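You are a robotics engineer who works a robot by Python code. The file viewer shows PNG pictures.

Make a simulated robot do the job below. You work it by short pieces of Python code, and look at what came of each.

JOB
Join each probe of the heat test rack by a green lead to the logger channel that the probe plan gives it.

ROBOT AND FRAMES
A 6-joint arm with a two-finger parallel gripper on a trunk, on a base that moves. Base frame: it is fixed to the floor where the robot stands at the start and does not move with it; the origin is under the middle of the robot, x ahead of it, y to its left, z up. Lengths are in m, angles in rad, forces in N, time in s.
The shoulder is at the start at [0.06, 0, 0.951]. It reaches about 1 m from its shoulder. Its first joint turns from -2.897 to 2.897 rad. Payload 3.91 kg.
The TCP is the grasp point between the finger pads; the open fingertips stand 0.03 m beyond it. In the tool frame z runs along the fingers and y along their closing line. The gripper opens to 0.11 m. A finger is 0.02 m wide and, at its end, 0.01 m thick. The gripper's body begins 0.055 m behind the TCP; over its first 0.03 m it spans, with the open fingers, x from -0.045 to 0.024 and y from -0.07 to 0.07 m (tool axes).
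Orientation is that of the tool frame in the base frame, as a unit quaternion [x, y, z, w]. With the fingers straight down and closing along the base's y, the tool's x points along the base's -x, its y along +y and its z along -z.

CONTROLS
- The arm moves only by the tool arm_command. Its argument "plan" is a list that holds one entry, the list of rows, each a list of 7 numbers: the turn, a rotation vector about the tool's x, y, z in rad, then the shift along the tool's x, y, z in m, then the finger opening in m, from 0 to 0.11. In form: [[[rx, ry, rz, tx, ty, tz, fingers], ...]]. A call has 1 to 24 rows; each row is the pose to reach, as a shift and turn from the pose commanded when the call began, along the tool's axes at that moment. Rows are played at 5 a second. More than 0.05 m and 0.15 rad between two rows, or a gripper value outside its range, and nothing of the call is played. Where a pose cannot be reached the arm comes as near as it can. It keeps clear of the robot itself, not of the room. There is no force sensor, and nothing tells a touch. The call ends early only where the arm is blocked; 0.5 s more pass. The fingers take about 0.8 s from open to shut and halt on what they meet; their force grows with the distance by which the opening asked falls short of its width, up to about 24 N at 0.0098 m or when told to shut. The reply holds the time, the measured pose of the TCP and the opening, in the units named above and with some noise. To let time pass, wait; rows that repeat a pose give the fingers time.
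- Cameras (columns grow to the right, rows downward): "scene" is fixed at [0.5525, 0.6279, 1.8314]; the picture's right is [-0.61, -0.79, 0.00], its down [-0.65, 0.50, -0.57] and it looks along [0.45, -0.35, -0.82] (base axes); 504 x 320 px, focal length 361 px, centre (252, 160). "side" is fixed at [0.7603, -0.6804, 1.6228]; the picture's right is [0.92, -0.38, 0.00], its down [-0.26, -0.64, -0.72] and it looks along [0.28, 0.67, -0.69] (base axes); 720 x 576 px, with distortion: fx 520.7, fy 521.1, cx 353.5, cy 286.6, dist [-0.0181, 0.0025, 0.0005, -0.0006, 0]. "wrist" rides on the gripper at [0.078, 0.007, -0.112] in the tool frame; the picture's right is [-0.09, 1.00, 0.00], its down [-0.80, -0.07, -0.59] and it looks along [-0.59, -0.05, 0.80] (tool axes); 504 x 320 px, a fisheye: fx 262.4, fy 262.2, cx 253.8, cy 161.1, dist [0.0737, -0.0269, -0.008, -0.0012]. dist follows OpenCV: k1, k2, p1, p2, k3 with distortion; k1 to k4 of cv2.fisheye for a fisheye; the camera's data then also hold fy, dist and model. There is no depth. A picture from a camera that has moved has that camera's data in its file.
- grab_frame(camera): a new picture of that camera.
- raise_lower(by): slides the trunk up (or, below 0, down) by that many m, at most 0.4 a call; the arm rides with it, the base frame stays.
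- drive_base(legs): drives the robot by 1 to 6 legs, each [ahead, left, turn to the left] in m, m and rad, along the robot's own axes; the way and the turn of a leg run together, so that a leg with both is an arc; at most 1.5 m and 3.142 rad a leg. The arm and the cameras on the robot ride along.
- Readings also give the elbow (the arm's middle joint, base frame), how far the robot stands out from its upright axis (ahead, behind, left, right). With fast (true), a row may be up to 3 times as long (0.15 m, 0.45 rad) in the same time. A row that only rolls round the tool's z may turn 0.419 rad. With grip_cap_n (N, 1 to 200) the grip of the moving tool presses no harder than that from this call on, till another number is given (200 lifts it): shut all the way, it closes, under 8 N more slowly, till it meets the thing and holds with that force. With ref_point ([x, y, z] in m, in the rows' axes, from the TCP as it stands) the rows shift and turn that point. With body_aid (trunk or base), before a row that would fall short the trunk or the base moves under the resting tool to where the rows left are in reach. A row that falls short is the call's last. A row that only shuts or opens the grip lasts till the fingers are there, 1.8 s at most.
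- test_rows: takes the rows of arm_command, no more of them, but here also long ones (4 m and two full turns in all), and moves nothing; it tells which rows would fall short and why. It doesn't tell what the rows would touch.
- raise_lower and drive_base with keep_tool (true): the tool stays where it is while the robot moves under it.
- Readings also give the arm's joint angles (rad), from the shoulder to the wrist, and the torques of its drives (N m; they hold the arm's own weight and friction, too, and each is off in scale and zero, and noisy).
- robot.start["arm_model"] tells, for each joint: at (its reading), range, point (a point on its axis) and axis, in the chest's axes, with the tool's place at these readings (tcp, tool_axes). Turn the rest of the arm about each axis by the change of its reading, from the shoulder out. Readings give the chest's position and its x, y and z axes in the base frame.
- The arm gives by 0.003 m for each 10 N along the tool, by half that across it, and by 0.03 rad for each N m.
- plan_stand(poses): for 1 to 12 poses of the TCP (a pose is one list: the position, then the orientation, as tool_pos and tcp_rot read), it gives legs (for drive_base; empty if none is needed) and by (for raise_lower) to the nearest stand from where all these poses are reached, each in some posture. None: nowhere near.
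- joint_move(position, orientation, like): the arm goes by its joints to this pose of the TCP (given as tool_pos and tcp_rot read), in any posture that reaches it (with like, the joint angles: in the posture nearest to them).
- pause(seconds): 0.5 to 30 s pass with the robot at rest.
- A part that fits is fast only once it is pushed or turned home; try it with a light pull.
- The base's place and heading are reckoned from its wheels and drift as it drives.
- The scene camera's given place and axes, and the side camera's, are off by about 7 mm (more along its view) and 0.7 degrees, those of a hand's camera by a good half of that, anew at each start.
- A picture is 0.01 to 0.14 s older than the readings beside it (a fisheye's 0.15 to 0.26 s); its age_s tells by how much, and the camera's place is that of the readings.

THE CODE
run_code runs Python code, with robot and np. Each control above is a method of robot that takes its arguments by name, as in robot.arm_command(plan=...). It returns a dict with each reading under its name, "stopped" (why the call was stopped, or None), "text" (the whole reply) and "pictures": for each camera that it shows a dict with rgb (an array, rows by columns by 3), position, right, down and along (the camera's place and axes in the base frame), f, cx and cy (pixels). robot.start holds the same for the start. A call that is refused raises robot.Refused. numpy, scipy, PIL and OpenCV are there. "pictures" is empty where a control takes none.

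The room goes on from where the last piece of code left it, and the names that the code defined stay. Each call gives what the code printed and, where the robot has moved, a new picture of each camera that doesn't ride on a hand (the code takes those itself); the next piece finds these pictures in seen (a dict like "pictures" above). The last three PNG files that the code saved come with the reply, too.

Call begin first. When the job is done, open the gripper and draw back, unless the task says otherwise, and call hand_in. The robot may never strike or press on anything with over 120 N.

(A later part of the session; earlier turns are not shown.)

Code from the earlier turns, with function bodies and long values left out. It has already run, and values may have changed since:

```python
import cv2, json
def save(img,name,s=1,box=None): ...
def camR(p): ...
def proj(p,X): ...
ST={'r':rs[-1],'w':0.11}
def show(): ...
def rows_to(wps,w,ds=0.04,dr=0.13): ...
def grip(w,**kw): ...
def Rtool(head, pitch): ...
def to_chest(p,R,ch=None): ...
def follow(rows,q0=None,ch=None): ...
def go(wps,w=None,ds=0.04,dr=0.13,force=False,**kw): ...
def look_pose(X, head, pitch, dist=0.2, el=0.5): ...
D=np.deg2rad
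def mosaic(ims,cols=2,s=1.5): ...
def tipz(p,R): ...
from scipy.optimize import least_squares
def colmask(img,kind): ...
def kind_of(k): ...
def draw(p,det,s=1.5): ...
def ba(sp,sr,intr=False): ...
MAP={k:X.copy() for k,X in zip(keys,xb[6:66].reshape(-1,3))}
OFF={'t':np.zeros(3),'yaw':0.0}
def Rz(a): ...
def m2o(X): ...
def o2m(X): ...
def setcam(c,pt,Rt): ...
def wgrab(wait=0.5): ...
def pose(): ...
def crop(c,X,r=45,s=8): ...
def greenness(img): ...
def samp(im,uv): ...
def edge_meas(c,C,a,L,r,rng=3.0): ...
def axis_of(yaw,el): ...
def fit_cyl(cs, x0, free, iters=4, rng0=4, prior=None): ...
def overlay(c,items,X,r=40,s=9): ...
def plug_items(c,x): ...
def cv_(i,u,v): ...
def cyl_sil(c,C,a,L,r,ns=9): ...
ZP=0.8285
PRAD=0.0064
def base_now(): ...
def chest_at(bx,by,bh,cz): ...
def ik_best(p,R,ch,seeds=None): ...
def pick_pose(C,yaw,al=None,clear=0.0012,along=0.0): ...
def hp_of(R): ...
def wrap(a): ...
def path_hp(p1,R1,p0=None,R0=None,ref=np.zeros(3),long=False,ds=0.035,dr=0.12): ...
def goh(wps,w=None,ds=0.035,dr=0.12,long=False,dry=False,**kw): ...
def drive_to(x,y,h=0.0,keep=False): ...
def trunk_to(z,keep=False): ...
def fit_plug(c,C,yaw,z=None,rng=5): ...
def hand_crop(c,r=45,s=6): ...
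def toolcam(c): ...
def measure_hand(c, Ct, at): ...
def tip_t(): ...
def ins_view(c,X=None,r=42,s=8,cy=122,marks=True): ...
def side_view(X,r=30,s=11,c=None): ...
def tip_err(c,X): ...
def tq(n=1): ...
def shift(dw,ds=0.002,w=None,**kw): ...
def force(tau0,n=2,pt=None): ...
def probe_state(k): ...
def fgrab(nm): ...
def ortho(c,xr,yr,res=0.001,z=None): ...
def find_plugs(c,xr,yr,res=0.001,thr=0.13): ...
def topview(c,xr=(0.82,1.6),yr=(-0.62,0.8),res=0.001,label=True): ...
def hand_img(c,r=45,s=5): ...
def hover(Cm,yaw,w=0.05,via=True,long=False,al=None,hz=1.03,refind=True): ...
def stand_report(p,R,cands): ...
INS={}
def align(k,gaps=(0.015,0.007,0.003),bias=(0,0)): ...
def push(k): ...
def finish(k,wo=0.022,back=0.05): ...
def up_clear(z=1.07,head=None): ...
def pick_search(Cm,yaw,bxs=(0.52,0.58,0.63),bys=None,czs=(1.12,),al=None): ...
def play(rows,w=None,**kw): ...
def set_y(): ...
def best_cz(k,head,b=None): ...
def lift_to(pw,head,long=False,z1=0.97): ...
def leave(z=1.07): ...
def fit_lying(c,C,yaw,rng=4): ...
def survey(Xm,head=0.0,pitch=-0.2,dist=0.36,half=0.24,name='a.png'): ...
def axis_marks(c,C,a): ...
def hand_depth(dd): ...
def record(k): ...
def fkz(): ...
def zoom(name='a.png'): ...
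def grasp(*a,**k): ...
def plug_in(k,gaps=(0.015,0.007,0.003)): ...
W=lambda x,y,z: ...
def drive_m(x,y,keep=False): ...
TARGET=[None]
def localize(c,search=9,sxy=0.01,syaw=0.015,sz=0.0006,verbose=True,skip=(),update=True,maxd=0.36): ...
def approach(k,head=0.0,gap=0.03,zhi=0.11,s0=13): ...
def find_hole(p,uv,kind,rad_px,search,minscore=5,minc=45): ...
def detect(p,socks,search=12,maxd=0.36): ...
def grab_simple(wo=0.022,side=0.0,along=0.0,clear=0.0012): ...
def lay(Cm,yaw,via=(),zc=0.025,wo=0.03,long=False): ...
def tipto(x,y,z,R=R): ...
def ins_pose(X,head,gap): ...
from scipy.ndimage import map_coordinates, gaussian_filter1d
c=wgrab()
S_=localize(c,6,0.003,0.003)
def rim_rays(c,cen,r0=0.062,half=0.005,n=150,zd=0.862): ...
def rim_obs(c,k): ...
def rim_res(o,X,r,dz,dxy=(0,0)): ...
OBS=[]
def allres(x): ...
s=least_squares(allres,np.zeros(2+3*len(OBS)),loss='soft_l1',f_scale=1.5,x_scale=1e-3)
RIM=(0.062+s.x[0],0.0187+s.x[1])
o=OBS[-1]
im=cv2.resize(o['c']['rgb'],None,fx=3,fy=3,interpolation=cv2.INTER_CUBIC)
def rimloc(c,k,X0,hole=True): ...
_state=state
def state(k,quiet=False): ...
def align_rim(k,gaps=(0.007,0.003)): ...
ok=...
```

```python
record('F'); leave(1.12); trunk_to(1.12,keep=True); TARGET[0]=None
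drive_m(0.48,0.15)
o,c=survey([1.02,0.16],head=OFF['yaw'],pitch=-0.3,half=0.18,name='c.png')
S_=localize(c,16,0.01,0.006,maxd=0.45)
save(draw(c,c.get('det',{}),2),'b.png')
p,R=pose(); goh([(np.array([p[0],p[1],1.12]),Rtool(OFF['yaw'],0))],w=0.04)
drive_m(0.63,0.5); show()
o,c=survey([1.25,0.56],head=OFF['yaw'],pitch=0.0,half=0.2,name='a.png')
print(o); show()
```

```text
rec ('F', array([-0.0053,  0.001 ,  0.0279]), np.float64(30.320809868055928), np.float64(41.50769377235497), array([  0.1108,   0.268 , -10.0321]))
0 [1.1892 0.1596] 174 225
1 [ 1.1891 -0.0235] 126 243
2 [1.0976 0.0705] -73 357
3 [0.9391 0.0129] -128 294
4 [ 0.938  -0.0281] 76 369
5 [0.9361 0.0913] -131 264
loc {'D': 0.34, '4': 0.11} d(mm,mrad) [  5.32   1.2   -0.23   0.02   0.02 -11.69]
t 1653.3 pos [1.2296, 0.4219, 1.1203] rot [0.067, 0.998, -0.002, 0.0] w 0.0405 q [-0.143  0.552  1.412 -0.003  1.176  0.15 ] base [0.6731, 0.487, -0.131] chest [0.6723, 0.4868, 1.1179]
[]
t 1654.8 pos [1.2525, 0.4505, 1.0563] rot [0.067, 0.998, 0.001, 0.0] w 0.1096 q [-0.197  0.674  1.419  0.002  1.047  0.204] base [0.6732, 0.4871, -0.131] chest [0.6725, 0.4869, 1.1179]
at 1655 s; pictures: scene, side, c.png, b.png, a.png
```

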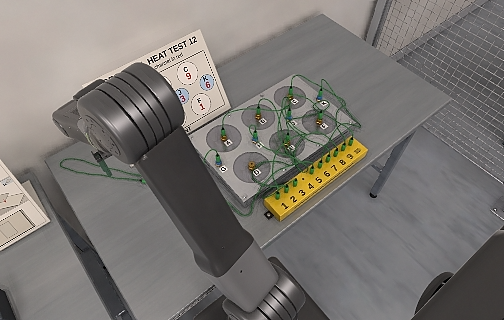

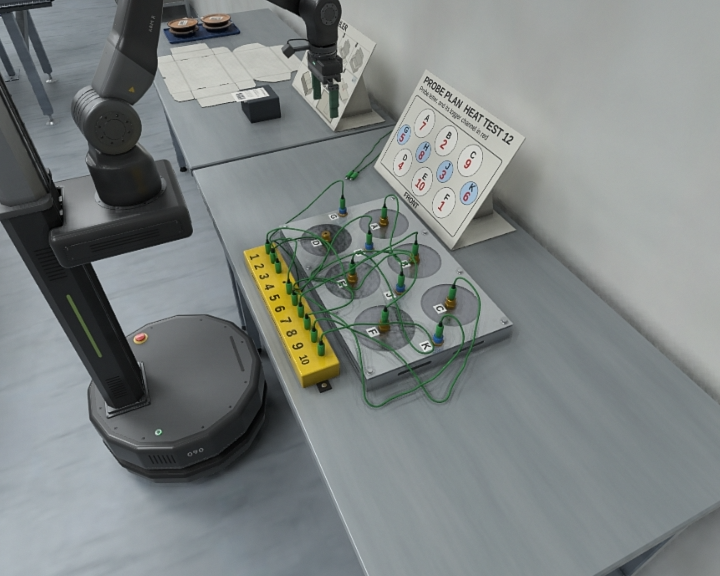

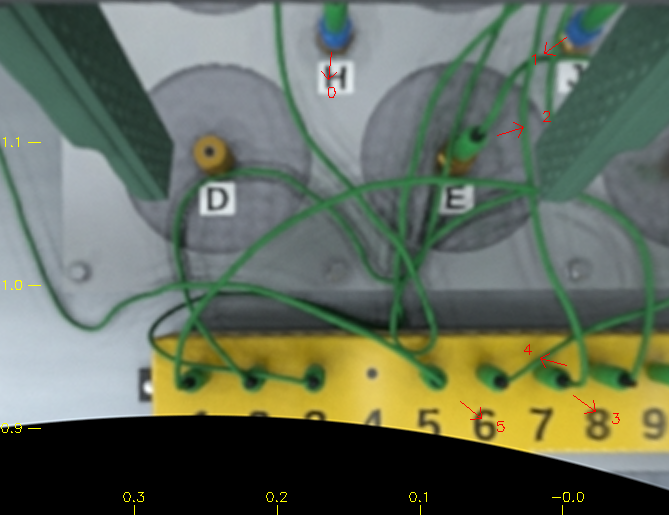

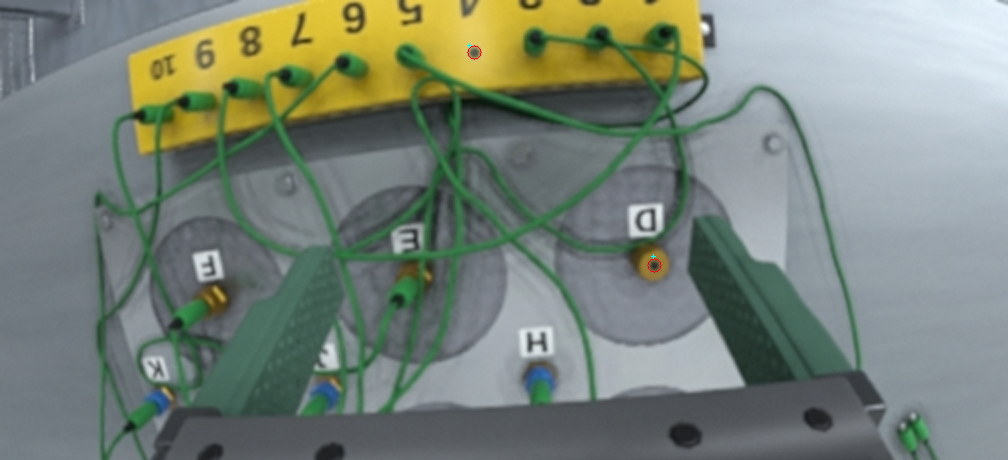

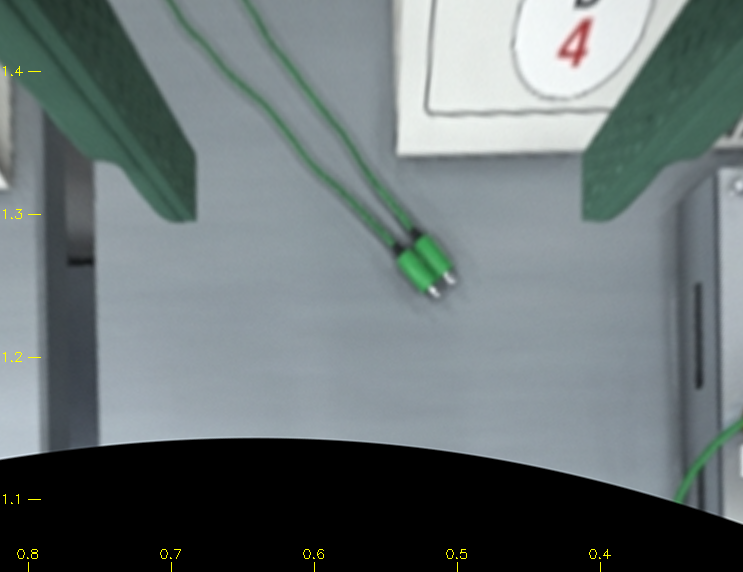

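```python
Cp=m2o([1.2655,0.522,ZP]); yp=D(-143)+OFF['yaw']
p,R=pick_pose(Cp,yp,D(88))
goh([(np.array([p[0],p[1],1.0]),R)],w=0.05); goh([(p+[0,0,0.06],R)])
c=wgrab()
def pair_fit(c,Cp,half=0.03,res=0.0003):
    xs=np.arange(-half,half,res); G=np.stack(np.meshgrid(xs,xs,indexing='ij'),-1).reshape(-1,2)
    P=np.c_[G+Cp[:2],np.full(len(G),ZP)]; uv=proj(c,P).reshape(len(xs),len(xs),2).astype(np.float32)
    im=cv2.remap(c['rgb'],uv[...,0],uv[...,1],cv2.INTER_CUBIC).astype(float)
    m=((im[...,1]-0.5*(im[...,0]+im[...,2]))>32).astype(np.uint8); m=cv2.morphologyEx(m,cv2.MORPH_OPEN,cv2.getStructuringElement(cv2.MORPH_ELLIPSE,(21,21)))
    n,lab,st,cen=cv2.connectedComponentsWithStats(m); i=1+int(np.argmin(np.linalg.norm(cen[1:]-len(xs)/2,axis=1)))
    ii,jj=np.nonzero(lab==i); C=np.array([Cp[0]+xs[ii].mean(),Cp[1]+xs[jj].mean(),ZP])
    im[(lab==i)&(cv2.erode((lab==i).astype(np.uint8),np.ones((3,3)))==0)]=(255,0,0)
    return C,np.c_[xs[ii]+Cp[0],xs[jj]+Cp[1]],np.clip(im[::-1,::-1],0,255).astype(np.uint8)
C2,pts,im=pair_fit(c,Cp); print(C2-Cp)
ey=R[:2,1]/np.linalg.norm(R[:2,1]); t=(pts-C2[:2])@ey; print(t.min(),t.max())
save(im,'b.png',3); save(c['rgb'],'c.png',2); show()
```

```text
[ 0.0057 -0.0035  0.    ]
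-0.006694173485101199 0.006884507943409212
t 1657.9 pos [1.3668, 0.445, 0.9124] rot [-0.249, 0.968, -0.006, -0.014] w 0.0503 q [-0.18   1.105  1.045 -0.019  1.018 -0.44 ] base [0.6732, 0.4871, -0.131] chest [0.672, 0.4872, 1.1187]
at 1658 s; pictures: scene, side, b.png, c.png
```

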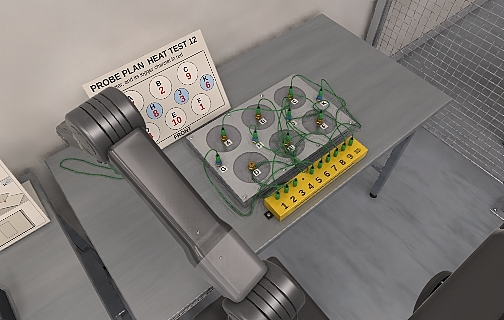

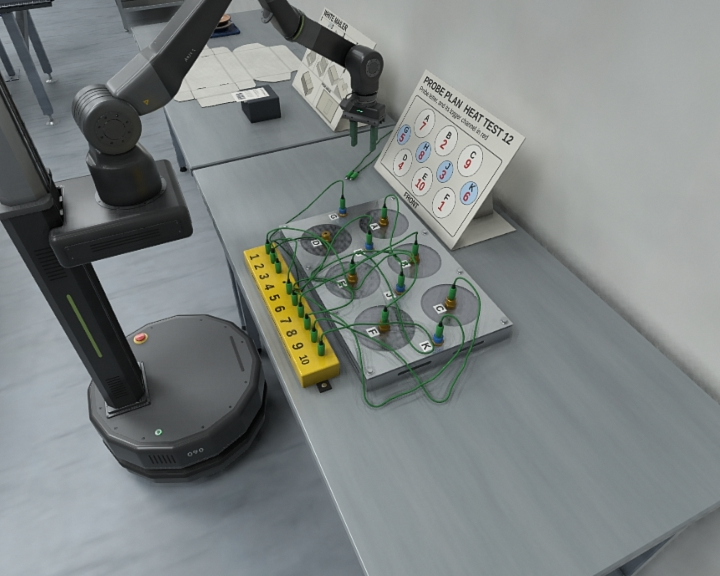

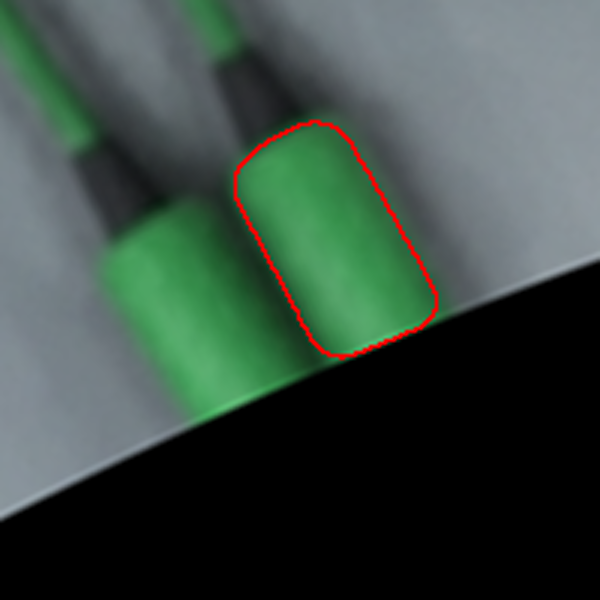

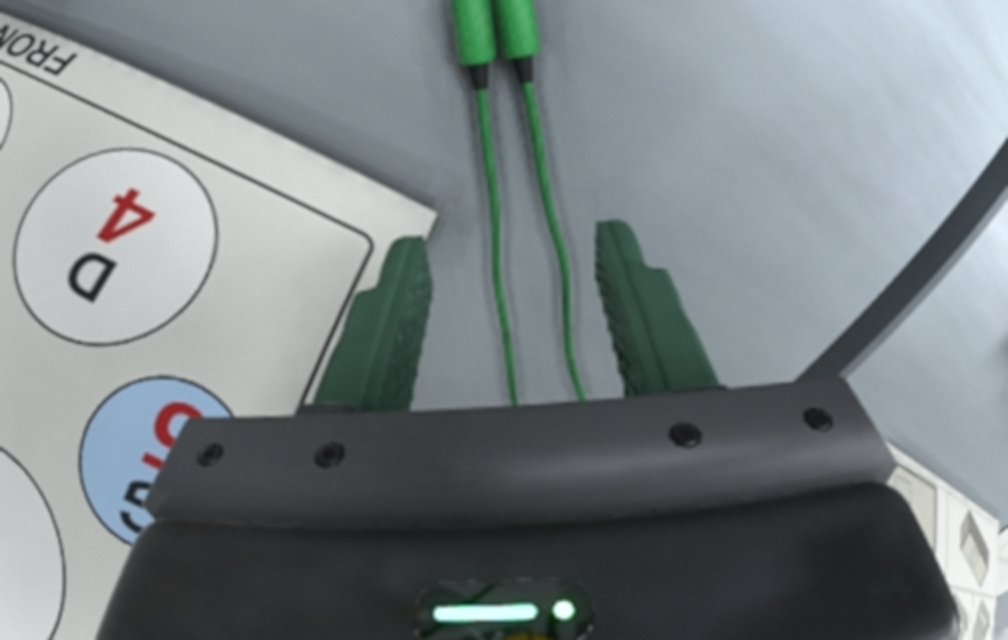

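```python
C2=Cp+np.array([0.0003,0.002,0]); yp=D(-151)
Rv=Rtool(yp-np.pi,0.0); pv=C2+np.array([0,0,0.03+0.0015-PRAD])
goh([(pv+[0,0,0.06],Rv)],w=0.045); goh([(pv+[0,0,0.022],Rv)],ds=0.012)
c=wgrab(); C3,pts,im=pair_fit(c,C2)
save(im,'b.png',3); save(c['rgb'],'c.png',2); show()
a=robot.start['pictures']['side']['rgb'].astype(float); b=fgrab('side')['rgb'].astype(float)
save(np.hstack([a[50:270,360:540],b[50:270,360:540]]).astype(np.uint8),'a.png',3)
```

```text
t 1660.8 pos [1.3118, 0.4135, 0.8735] rot [-0.251, 0.968, -0.002, 0.0] w 0.045 q [-0.127  1.075  1.264 -0.003  0.799 -0.506] base [0.6732, 0.4871, -0.131] chest [0.6718, 0.487, 1.1187]
at 1661 s; pictures: scene, side, b.png, c.png, a.png
```

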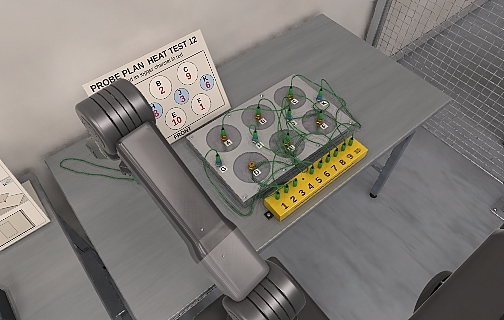

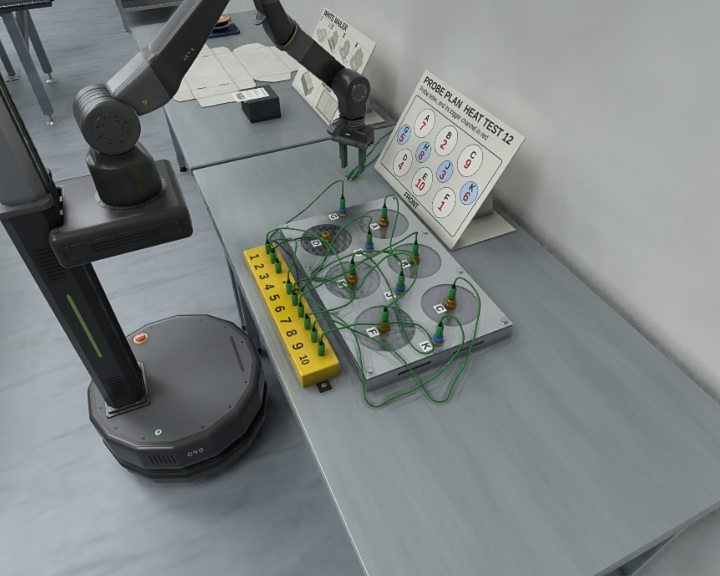

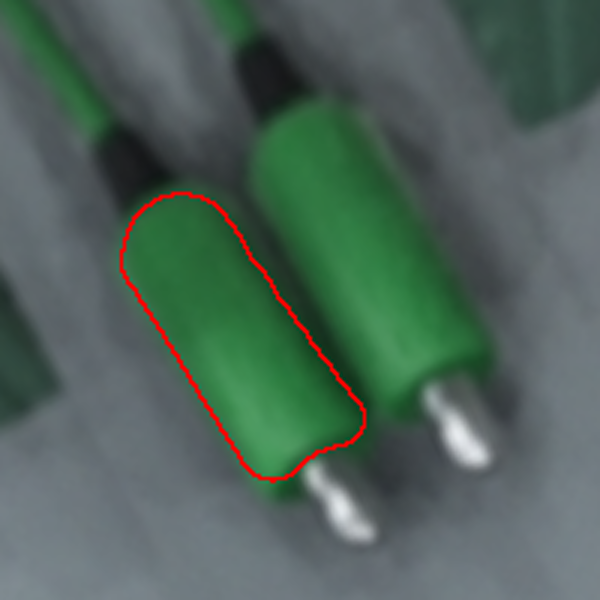

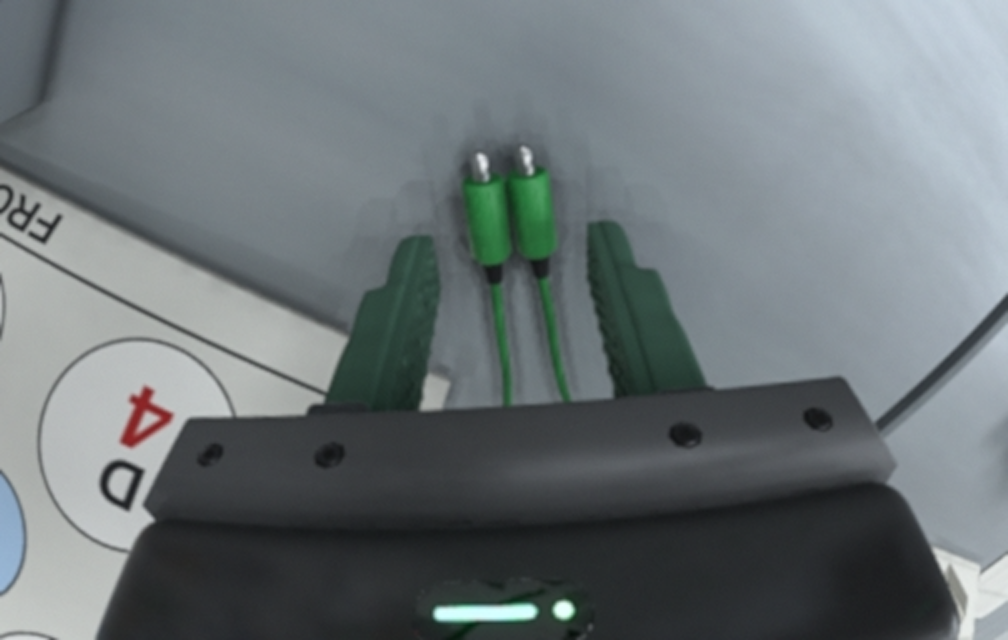

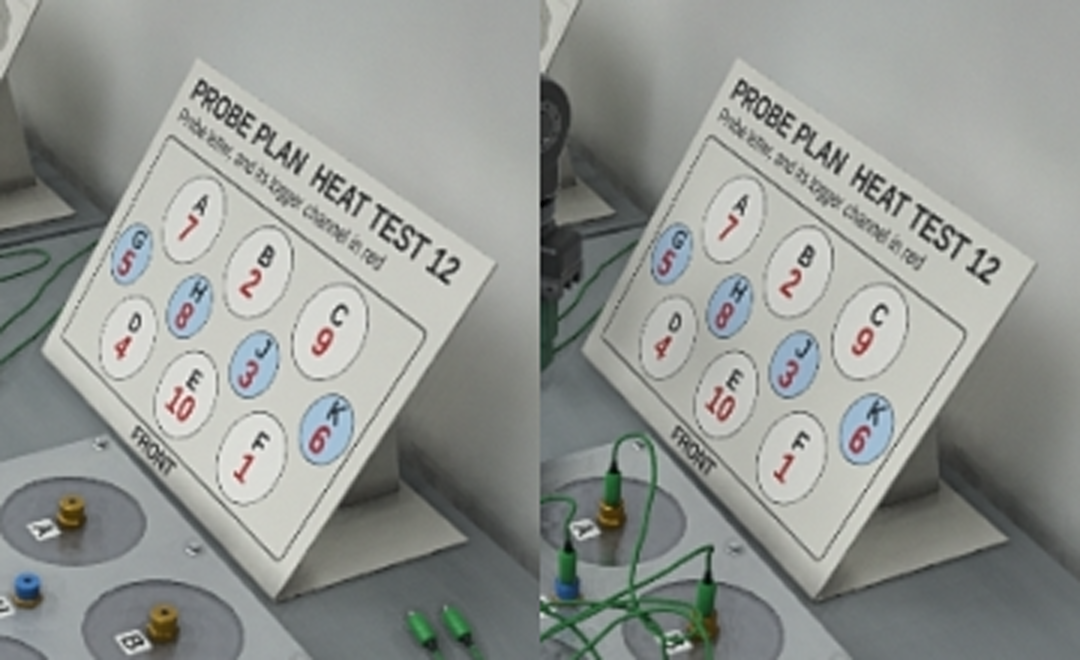

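```python
goh([(pv+[0,0,0.008],Rv)],ds=0.006); t0=tq(1); goh([(pv,Rv)],ds=0.003); print(force(t0,1,np.array([0,0,0.03])))
grip(0.0225); c1=wgrab(); print(ST['r']['width'])
goh([(pv+[0,0,0.005],Rv)],ds=0.003)
Rv2=Rtool(OFF['yaw']+D(15),0.0); q1=W(1.17,0.52,pv[2]+0.005)
goh([(q1,Rv2)],ds=0.015); c2=wgrab(); print(ST['r']['width'])
save(np.hstack([hand_img(c1,70,4),hand_img(c2,70,4)]),'b.png'); show()
```

```text
[ 0.6732 -0.7908  0.0023]
0.0262
0.0262
t 1667.1 pos [1.2121, 0.4214, 0.8587] rot [-0.063, 0.998, 0.0, -0.002] w 0.0262 q [-0.145  0.991  1.595  0.     0.559 -0.108] base [0.6732, 0.4871, -0.131] chest [0.6723, 0.4881, 1.1189]
at 1667 s; pictures: scene, side, b.png
```

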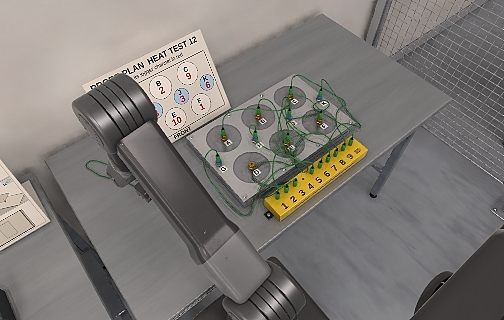

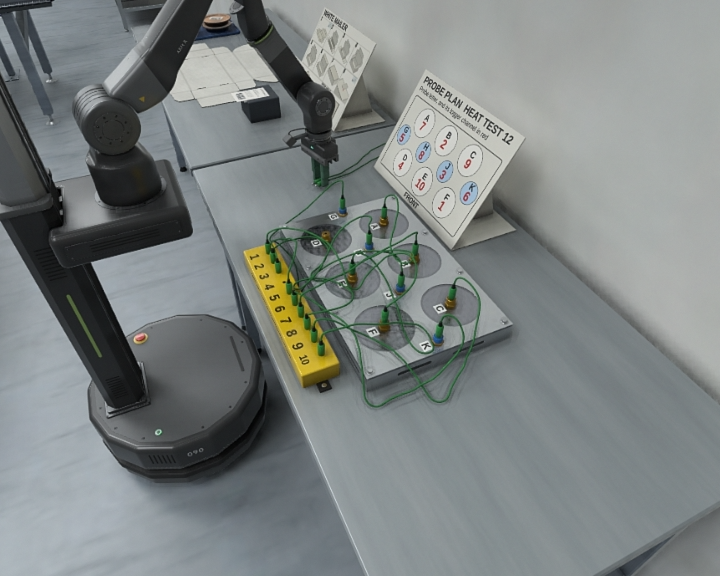

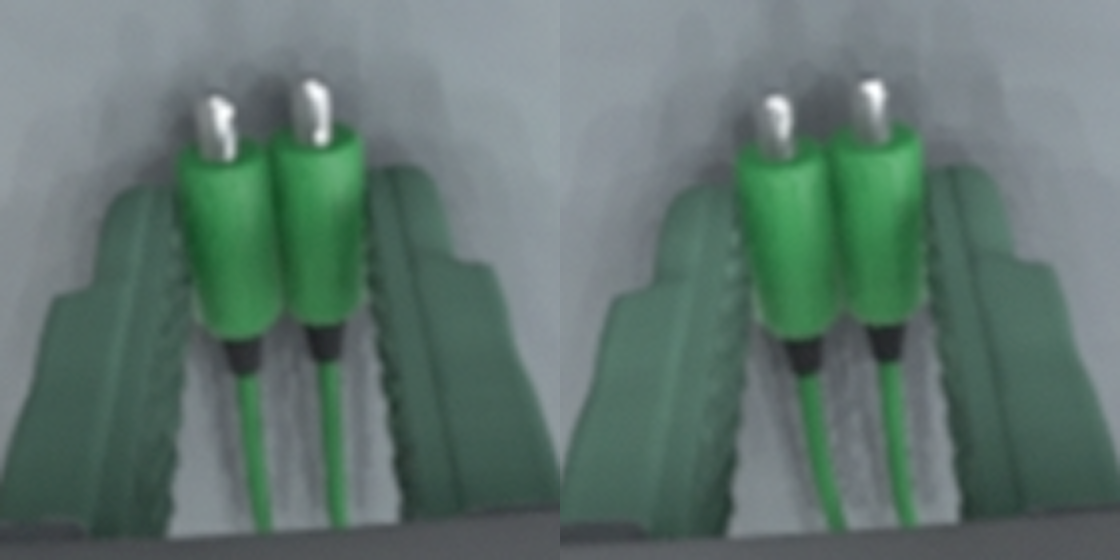

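```python
shift([0,0,0.008],ds=0.004)
drive_m(0.51,0.5); p,R=pose()
Rv3=Rtool(OFF['yaw']+D(5),0.0)
goh([(np.array([p[0],p[1],pv[2]+0.005]),Rv3)],ds=0.004); wgrab(); goh([(np.array([p[0],p[1],pv[2]+0.0005]),Rv3)],ds=0.003)
grip(0.05); shift([0,0,0.03],ds=0.015)
p,R=pose(); print(o2m(p))
goh([(p+Rv3@np.array([-0.02,0,-0.03]),Rv3)])
c=wgrab()
def mapview(c,Xm,half=0.1,res=0.0003):
    c2=dict(c); c2['position']=o2m(c['position']); Rw=Rz(-OFF['yaw'])@camR(c); c2['right'],c2['down'],c2['along']=Rw.T
    return topview(c2,(Xm[0]-half,Xm[0]+half),(Xm[1]-half,Xm[1]+half),res)
o,im=mapview(c,[1.1,0.52],0.1); save(im,'a.png'); save(c['rgb'],'c.png',2); show()
```

```text
[1.0519 0.508  0.8834]
t 1674.7 pos [1.113, 0.4258, 0.9131] rot [0.022, 1.0, 0.0, 0.001] w 0.0504 q [-0.143  0.894  1.545 -0.002  0.7    0.056] base [0.5537, 0.4912, -0.134] chest [0.554, 0.4922, 1.1178]
at 1675 s; pictures: scene, side, a.png, c.png
```

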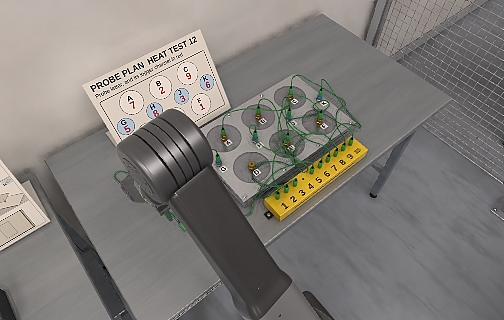

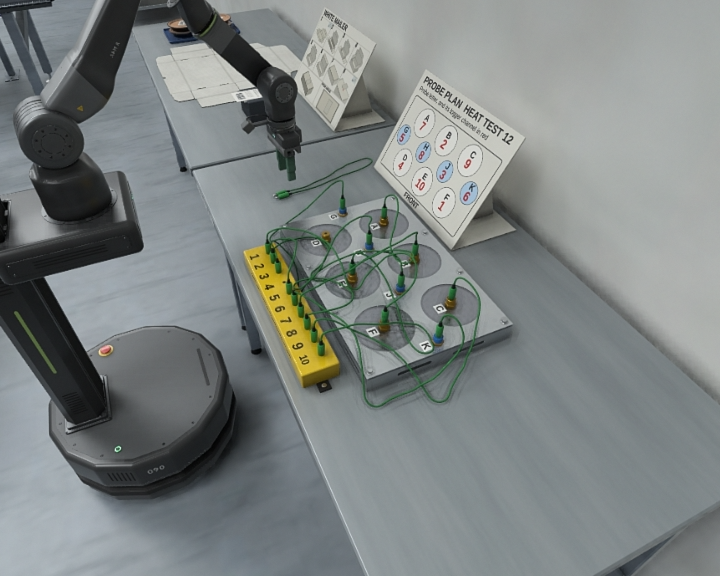

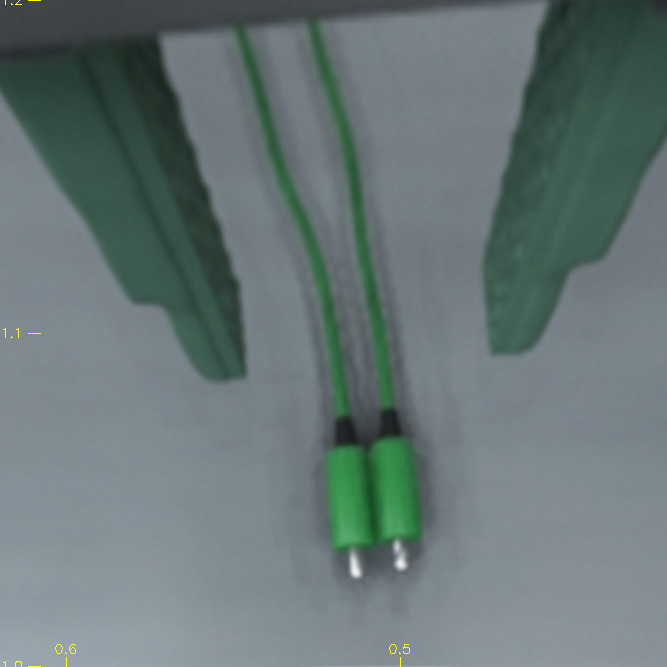

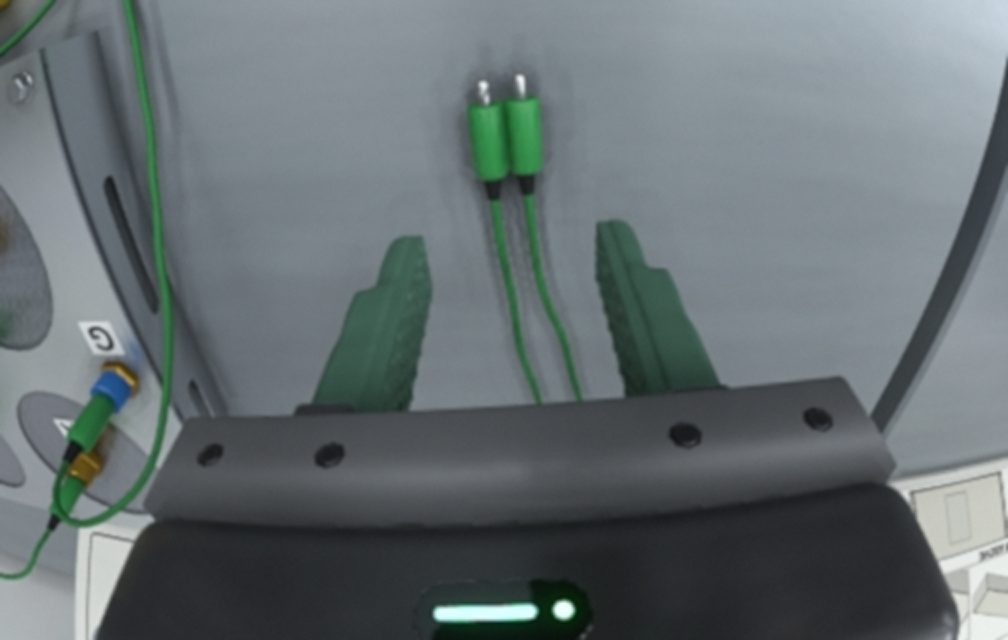

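```python
zt=0.822+0.03
Rs=Rtool(OFF['yaw']+D(16),0.0); ps=W(1.177,0.5435,zt)
goh([(ps+[0,0,0.04],Rs)],w=0.014); goh([(ps+[0,0,0.012],Rs)],ds=0.01)
c=wgrab(); o,im=mapview(c,[1.17,0.535],0.06,0.0002); save(im,'a.png')
p,R=pose(); print(o2m(p)); save(hand_img(c,70,5),'b.png'); show()
```

```text
[1.1769 0.5461 0.8623]
t 1677.4 pos [1.2235, 0.4464, 0.8607] rot [-0.069, 0.998, 0.001, 0.004] w 0.0142 q [-0.175  1.134  1.161  0.     0.836 -0.094] base [0.5537, 0.4912, -0.134] chest [0.5551, 0.4935, 1.1192]
at 1677 s; pictures: scene, side, a.png, b.png
```

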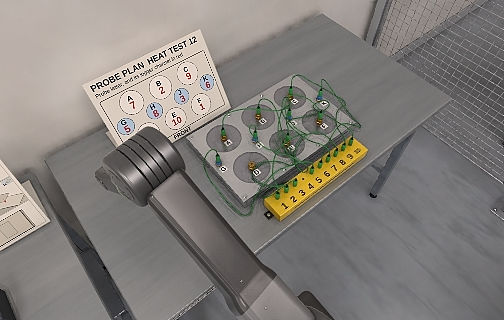

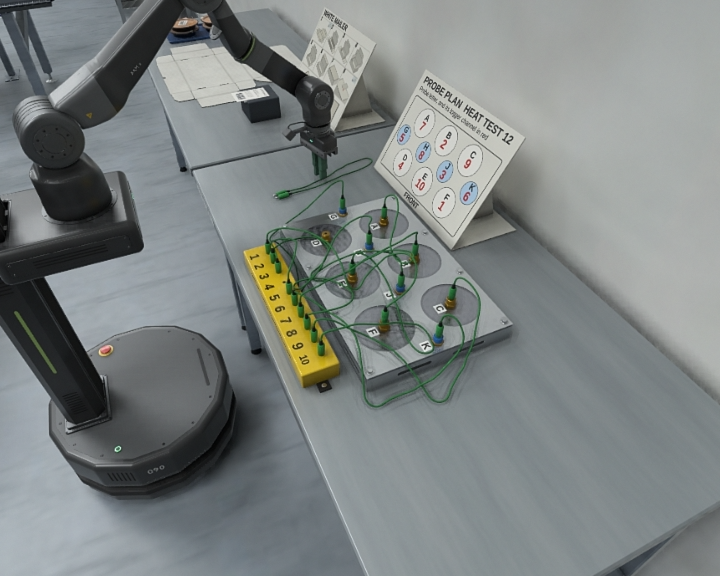

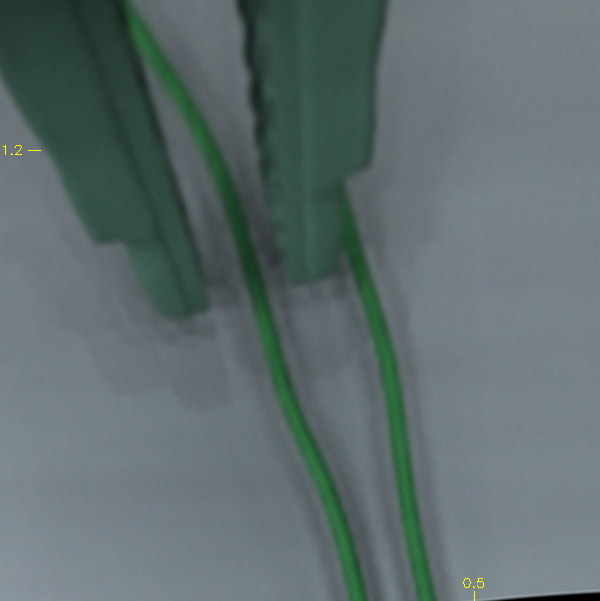

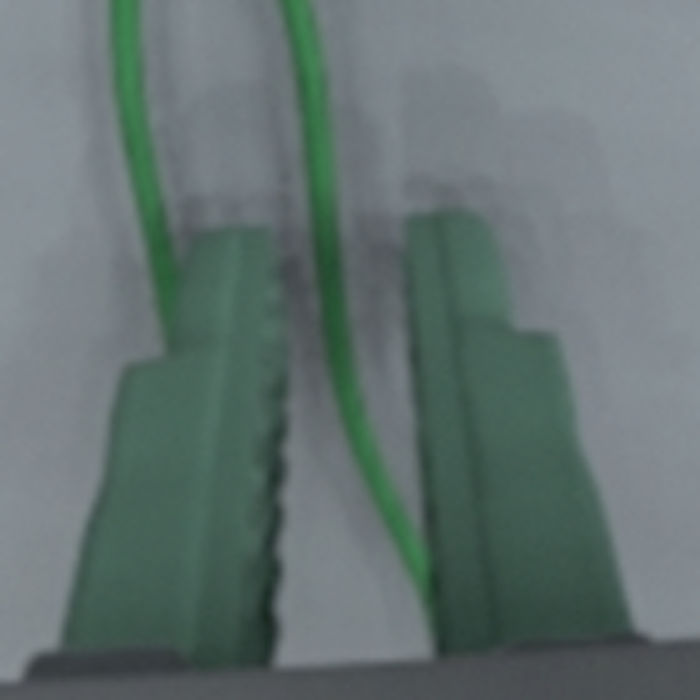

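```python
p,R=pose(); pm=o2m(p)
t0=tq(1); goh([(W(pm[0],pm[1]-0.001,zt+0.0035),Rs)],ds=0.004); wgrab()
goh([(W(pm[0],pm[1]-0.001,zt+0.0008),Rs)],ds=0.002); c1=wgrab(); print(force(t0,1,np.array([0,0,0.03])),pose()[0][2]-zt)
grip(0.0075)
Rs2=Rtool(OFF['yaw']+D(5),0.0)
goh([(W(1.14,0.540,zt+0.0008),Rtool(OFF['yaw']+D(10),0.0)),(W(1.103,0.534,zt+0.0008),Rs2)],ds=0.008); c2=wgrab()
grip(0.0); c3=wgrab(); print(ST['r']['width'],pose()[0][2]-zt)
save(np.hstack([hand_img(c,70,3) for c in (c1,c2,c3)]),'b.png'); save(c3['rgb'],'c.png',2); show()
```

```text
[-0.0674 -0.0199 -0.072 ] 0.0010646118820482053
0.0001 0.0013525848681786856
t 1684.6 pos [1.1479, 0.4459, 0.853] rot [0.027, 1.0, 0.003, 0.0] w 0.0001 q [-0.178  1.054  1.422  0.007  0.661  0.093] base [0.5536, 0.4912, -0.134] chest [0.554, 0.4949, 1.1185]
at 1685 s; pictures: scene, side, b.png, c.png
```

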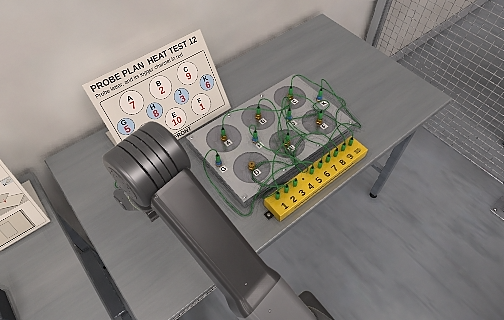

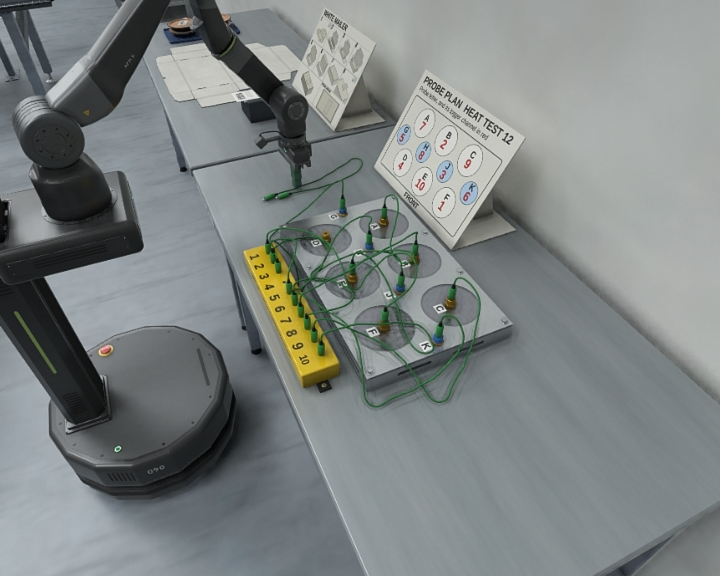

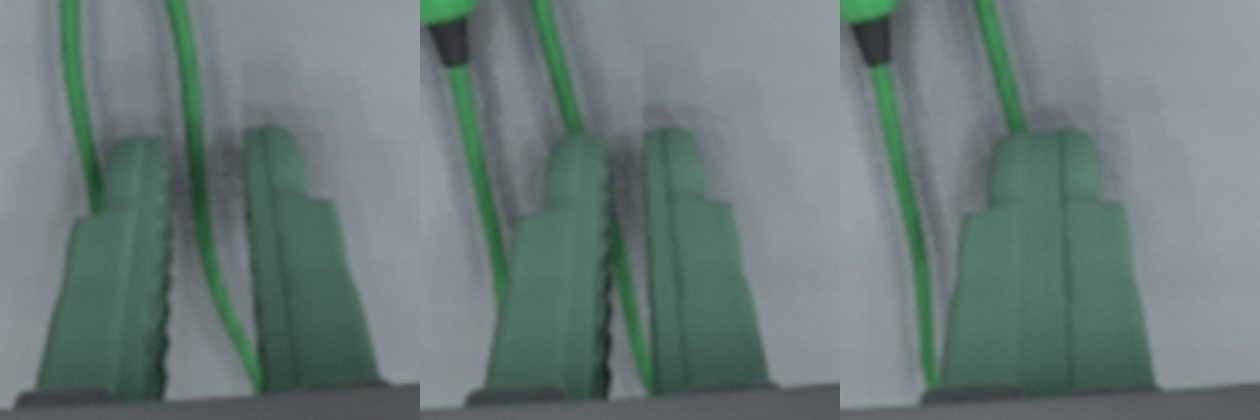

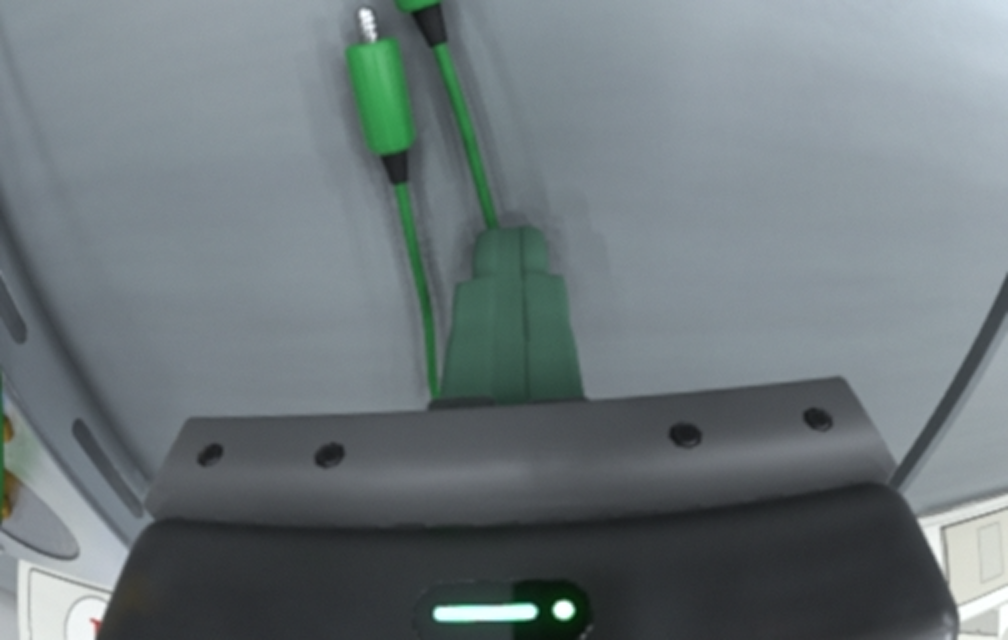

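```python
shift([0,0,0.05],ds=0.012)
p,R=look_pose(W(1.04,0.51,ZP),OFF['yaw'],-0.15,0.24,0.35); goh([(p,R)],w=0.08)
c=wgrab(); o,im=mapview(c,[1.05,0.51],0.09,0.0003); save(im,'a.png'); print(o); show()
```

```text
0 [1.0541 0.5015] -174 385
1 [1.0198 0.5067] -163 365
[(array([1.0541, 0.5015, 0.8285]), np.float64(-3.0426146203166096), 384.6599999999999), (array([1.0198, 0.5067, 0.8285]), np.float64(-2.8388647222234247), 364.5899999999999)]
t 1687.6 pos [1.0939, 0.4245, 0.9425] rot [0.068, 0.995, 0.005, -0.078] w 0.0802 q [-0.133  0.86   1.496  0.026  0.937  0.12 ] base [0.5537, 0.4912, -0.134] chest [0.554, 0.4948, 1.1185]
at 1688 s; pictures: scene, side, a.png
```

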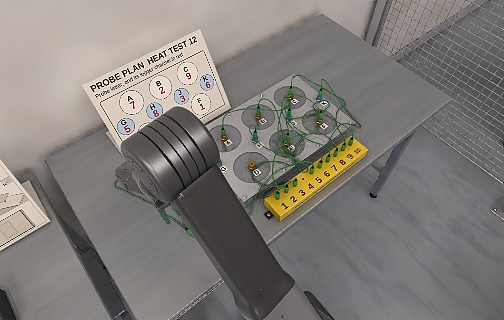

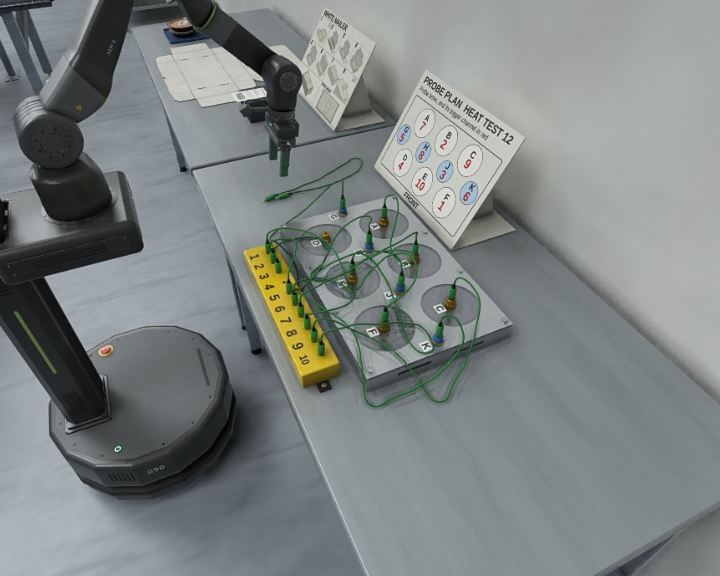

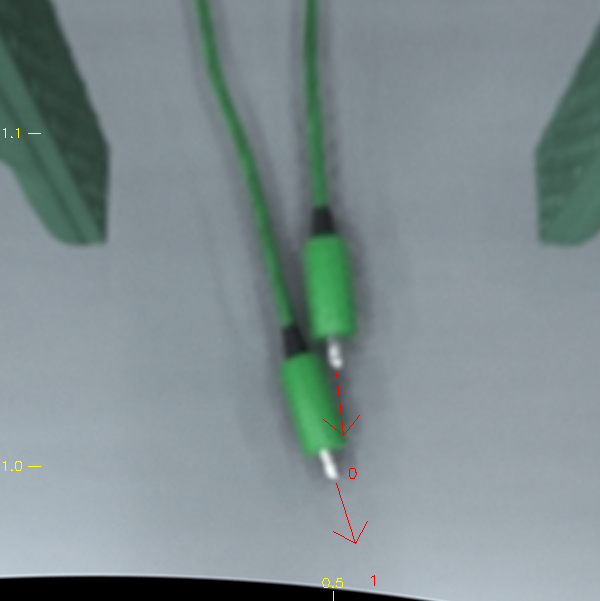

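```python
x,e=hover([1.0198,0.5067],D(-163),hz=0.96,w=0.03,al=D(75)); print(x,e,o2m(x[:3]))
ok=False
if e<0.6 and np.linalg.norm(o2m(x[:3])[:2]-[1.0198,0.5067])<0.004:
    ok=grab_simple(wo=0.022,along=0.006); print(ok)
    if ok:
        lay([1.0,0.59],D(175))
        p,R=pose(); goh([(np.array([p[0],p[1],0.99]),R)])
        o,c=survey([1.08,0.54],head=OFF['yaw'],pitch=-0.1,half=0.2,name='a.png')
show()
```

```text
found [-0.4391  0.3409  0.    ] 0.15531529101733288
hover fit [ 1.0607  0.4305  0.8285 -2.9871  0.      0.0281  0.0064] 0.13 30
[ 1.0607  0.4305  0.8285 -2.9871  0.      0.0281  0.0064] 0.12849578530259584 [1.0184 0.5069 0.8285]
 dz 0.035 poserr [-0.2 -0.1 -0.9]
 dz 0.014 poserr [ 0.8  0.2 -0.5]
 dz 0.0 poserr [-1.5  0.2  0.9]
 F [-0.0769  0.0382 -0.3097]
 width 0.0123
True
0 [1.0599 0.4307] -174 378
1 [1.0015 0.5915] 177 342
t 1706.2 pos [1.1006, 0.4498, 1.059] rot [0.068, 0.996, 0.003, -0.05] w 0.1098 q [-0.185  0.649  1.457  0.021  1.131  0.178] base [0.5537, 0.4912, -0.134] chest [0.5538, 0.4949, 1.1185]
at 1706 s; pictures: scene, side, b.png, a.png
```

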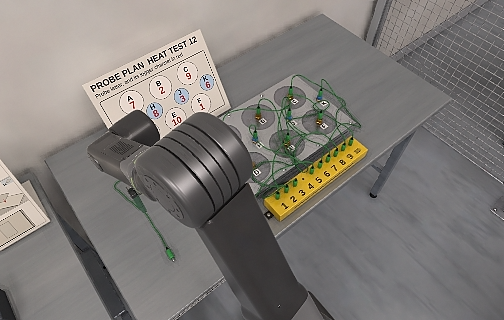

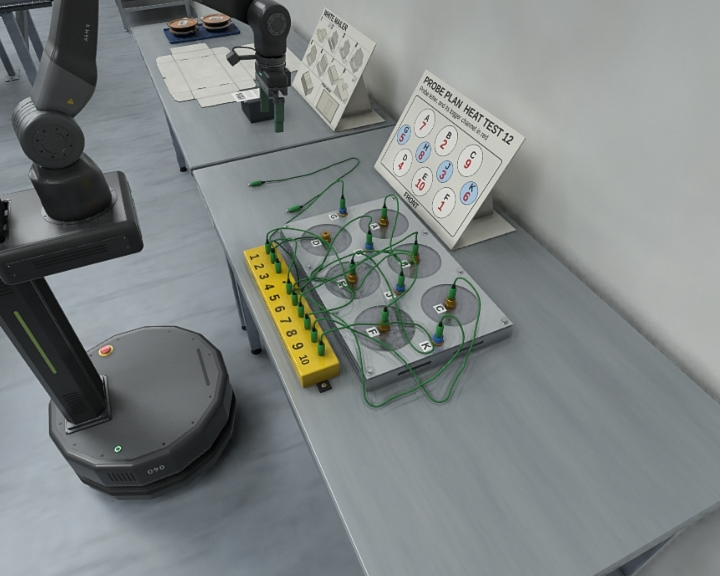

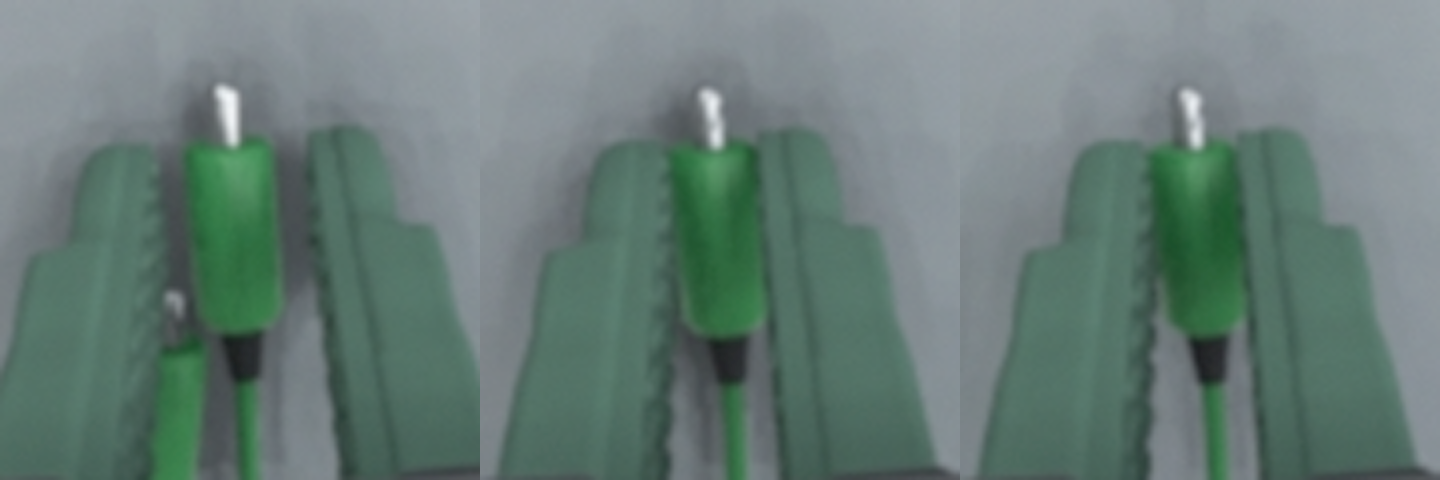

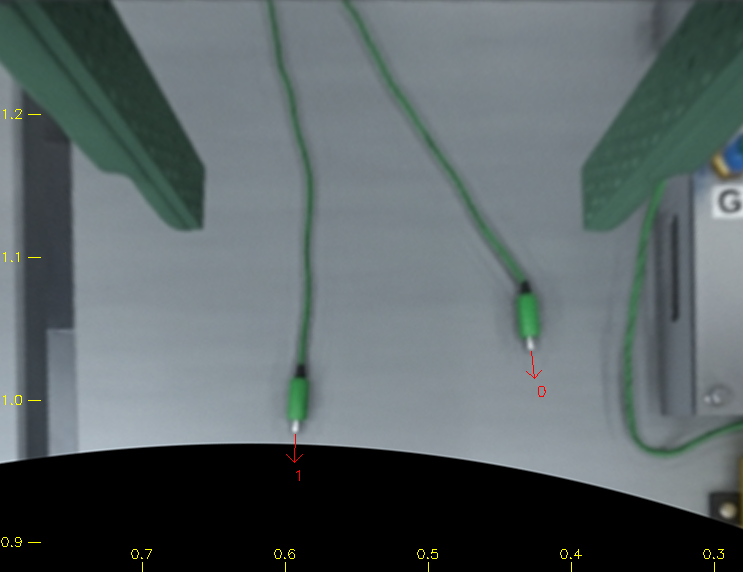

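```python
x,e=hover([1.0599,0.4307],D(-174),hz=0.99,w=0.03,al=D(75)); print(x,e,o2m(x[:3]))
ok=False
if e<0.6:
    ok=grab_simple(wo=0.024); print(ok)
    if ok:
        lay([1.005,0.49],D(-168))
        p,R=pose(); goh([(np.array([p[0],p[1],0.99]),R)])
        o,c=survey([1.08,0.54],head=OFF['yaw'],pitch=-0.1,half=0.2,name='a.png')
show()
```

```text
found [ 0.612  -0.2658  0.    ] -0.09348362437830339
hover fit [1.091  0.3491 0.8285 3.1034 0.     0.0279 0.0064] 0.15 30
[1.091  0.3491 0.8285 3.1034 0.     0.0279 0.0064] 0.14719368977195005 [1.0597 0.4304 0.8285]
 dz 0.035 poserr [-0.1 -0.5  1.2]
 dz 0.014 poserr [ 0.6  1.  -0. ]
 dz 0.0 poserr [ 0.2  0.1 -0.7]
 F [ 0.0537  0.0794 -0.0233]
 width 0.0126
True
0 [1.0054 0.4913] -168 364
1 [1.002  0.5906] 177 343
t 1725.6 pos [1.1023, 0.4531, 1.0587] rot [0.066, 0.997, 0.001, -0.049] w 0.1097 q [-0.194  0.653  1.454  0.016  1.131  0.187] base [0.5537, 0.4912, -0.134] chest [0.5538, 0.4949, 1.1185]
at 1726 s; pictures: scene, side, b.png, a.png
```

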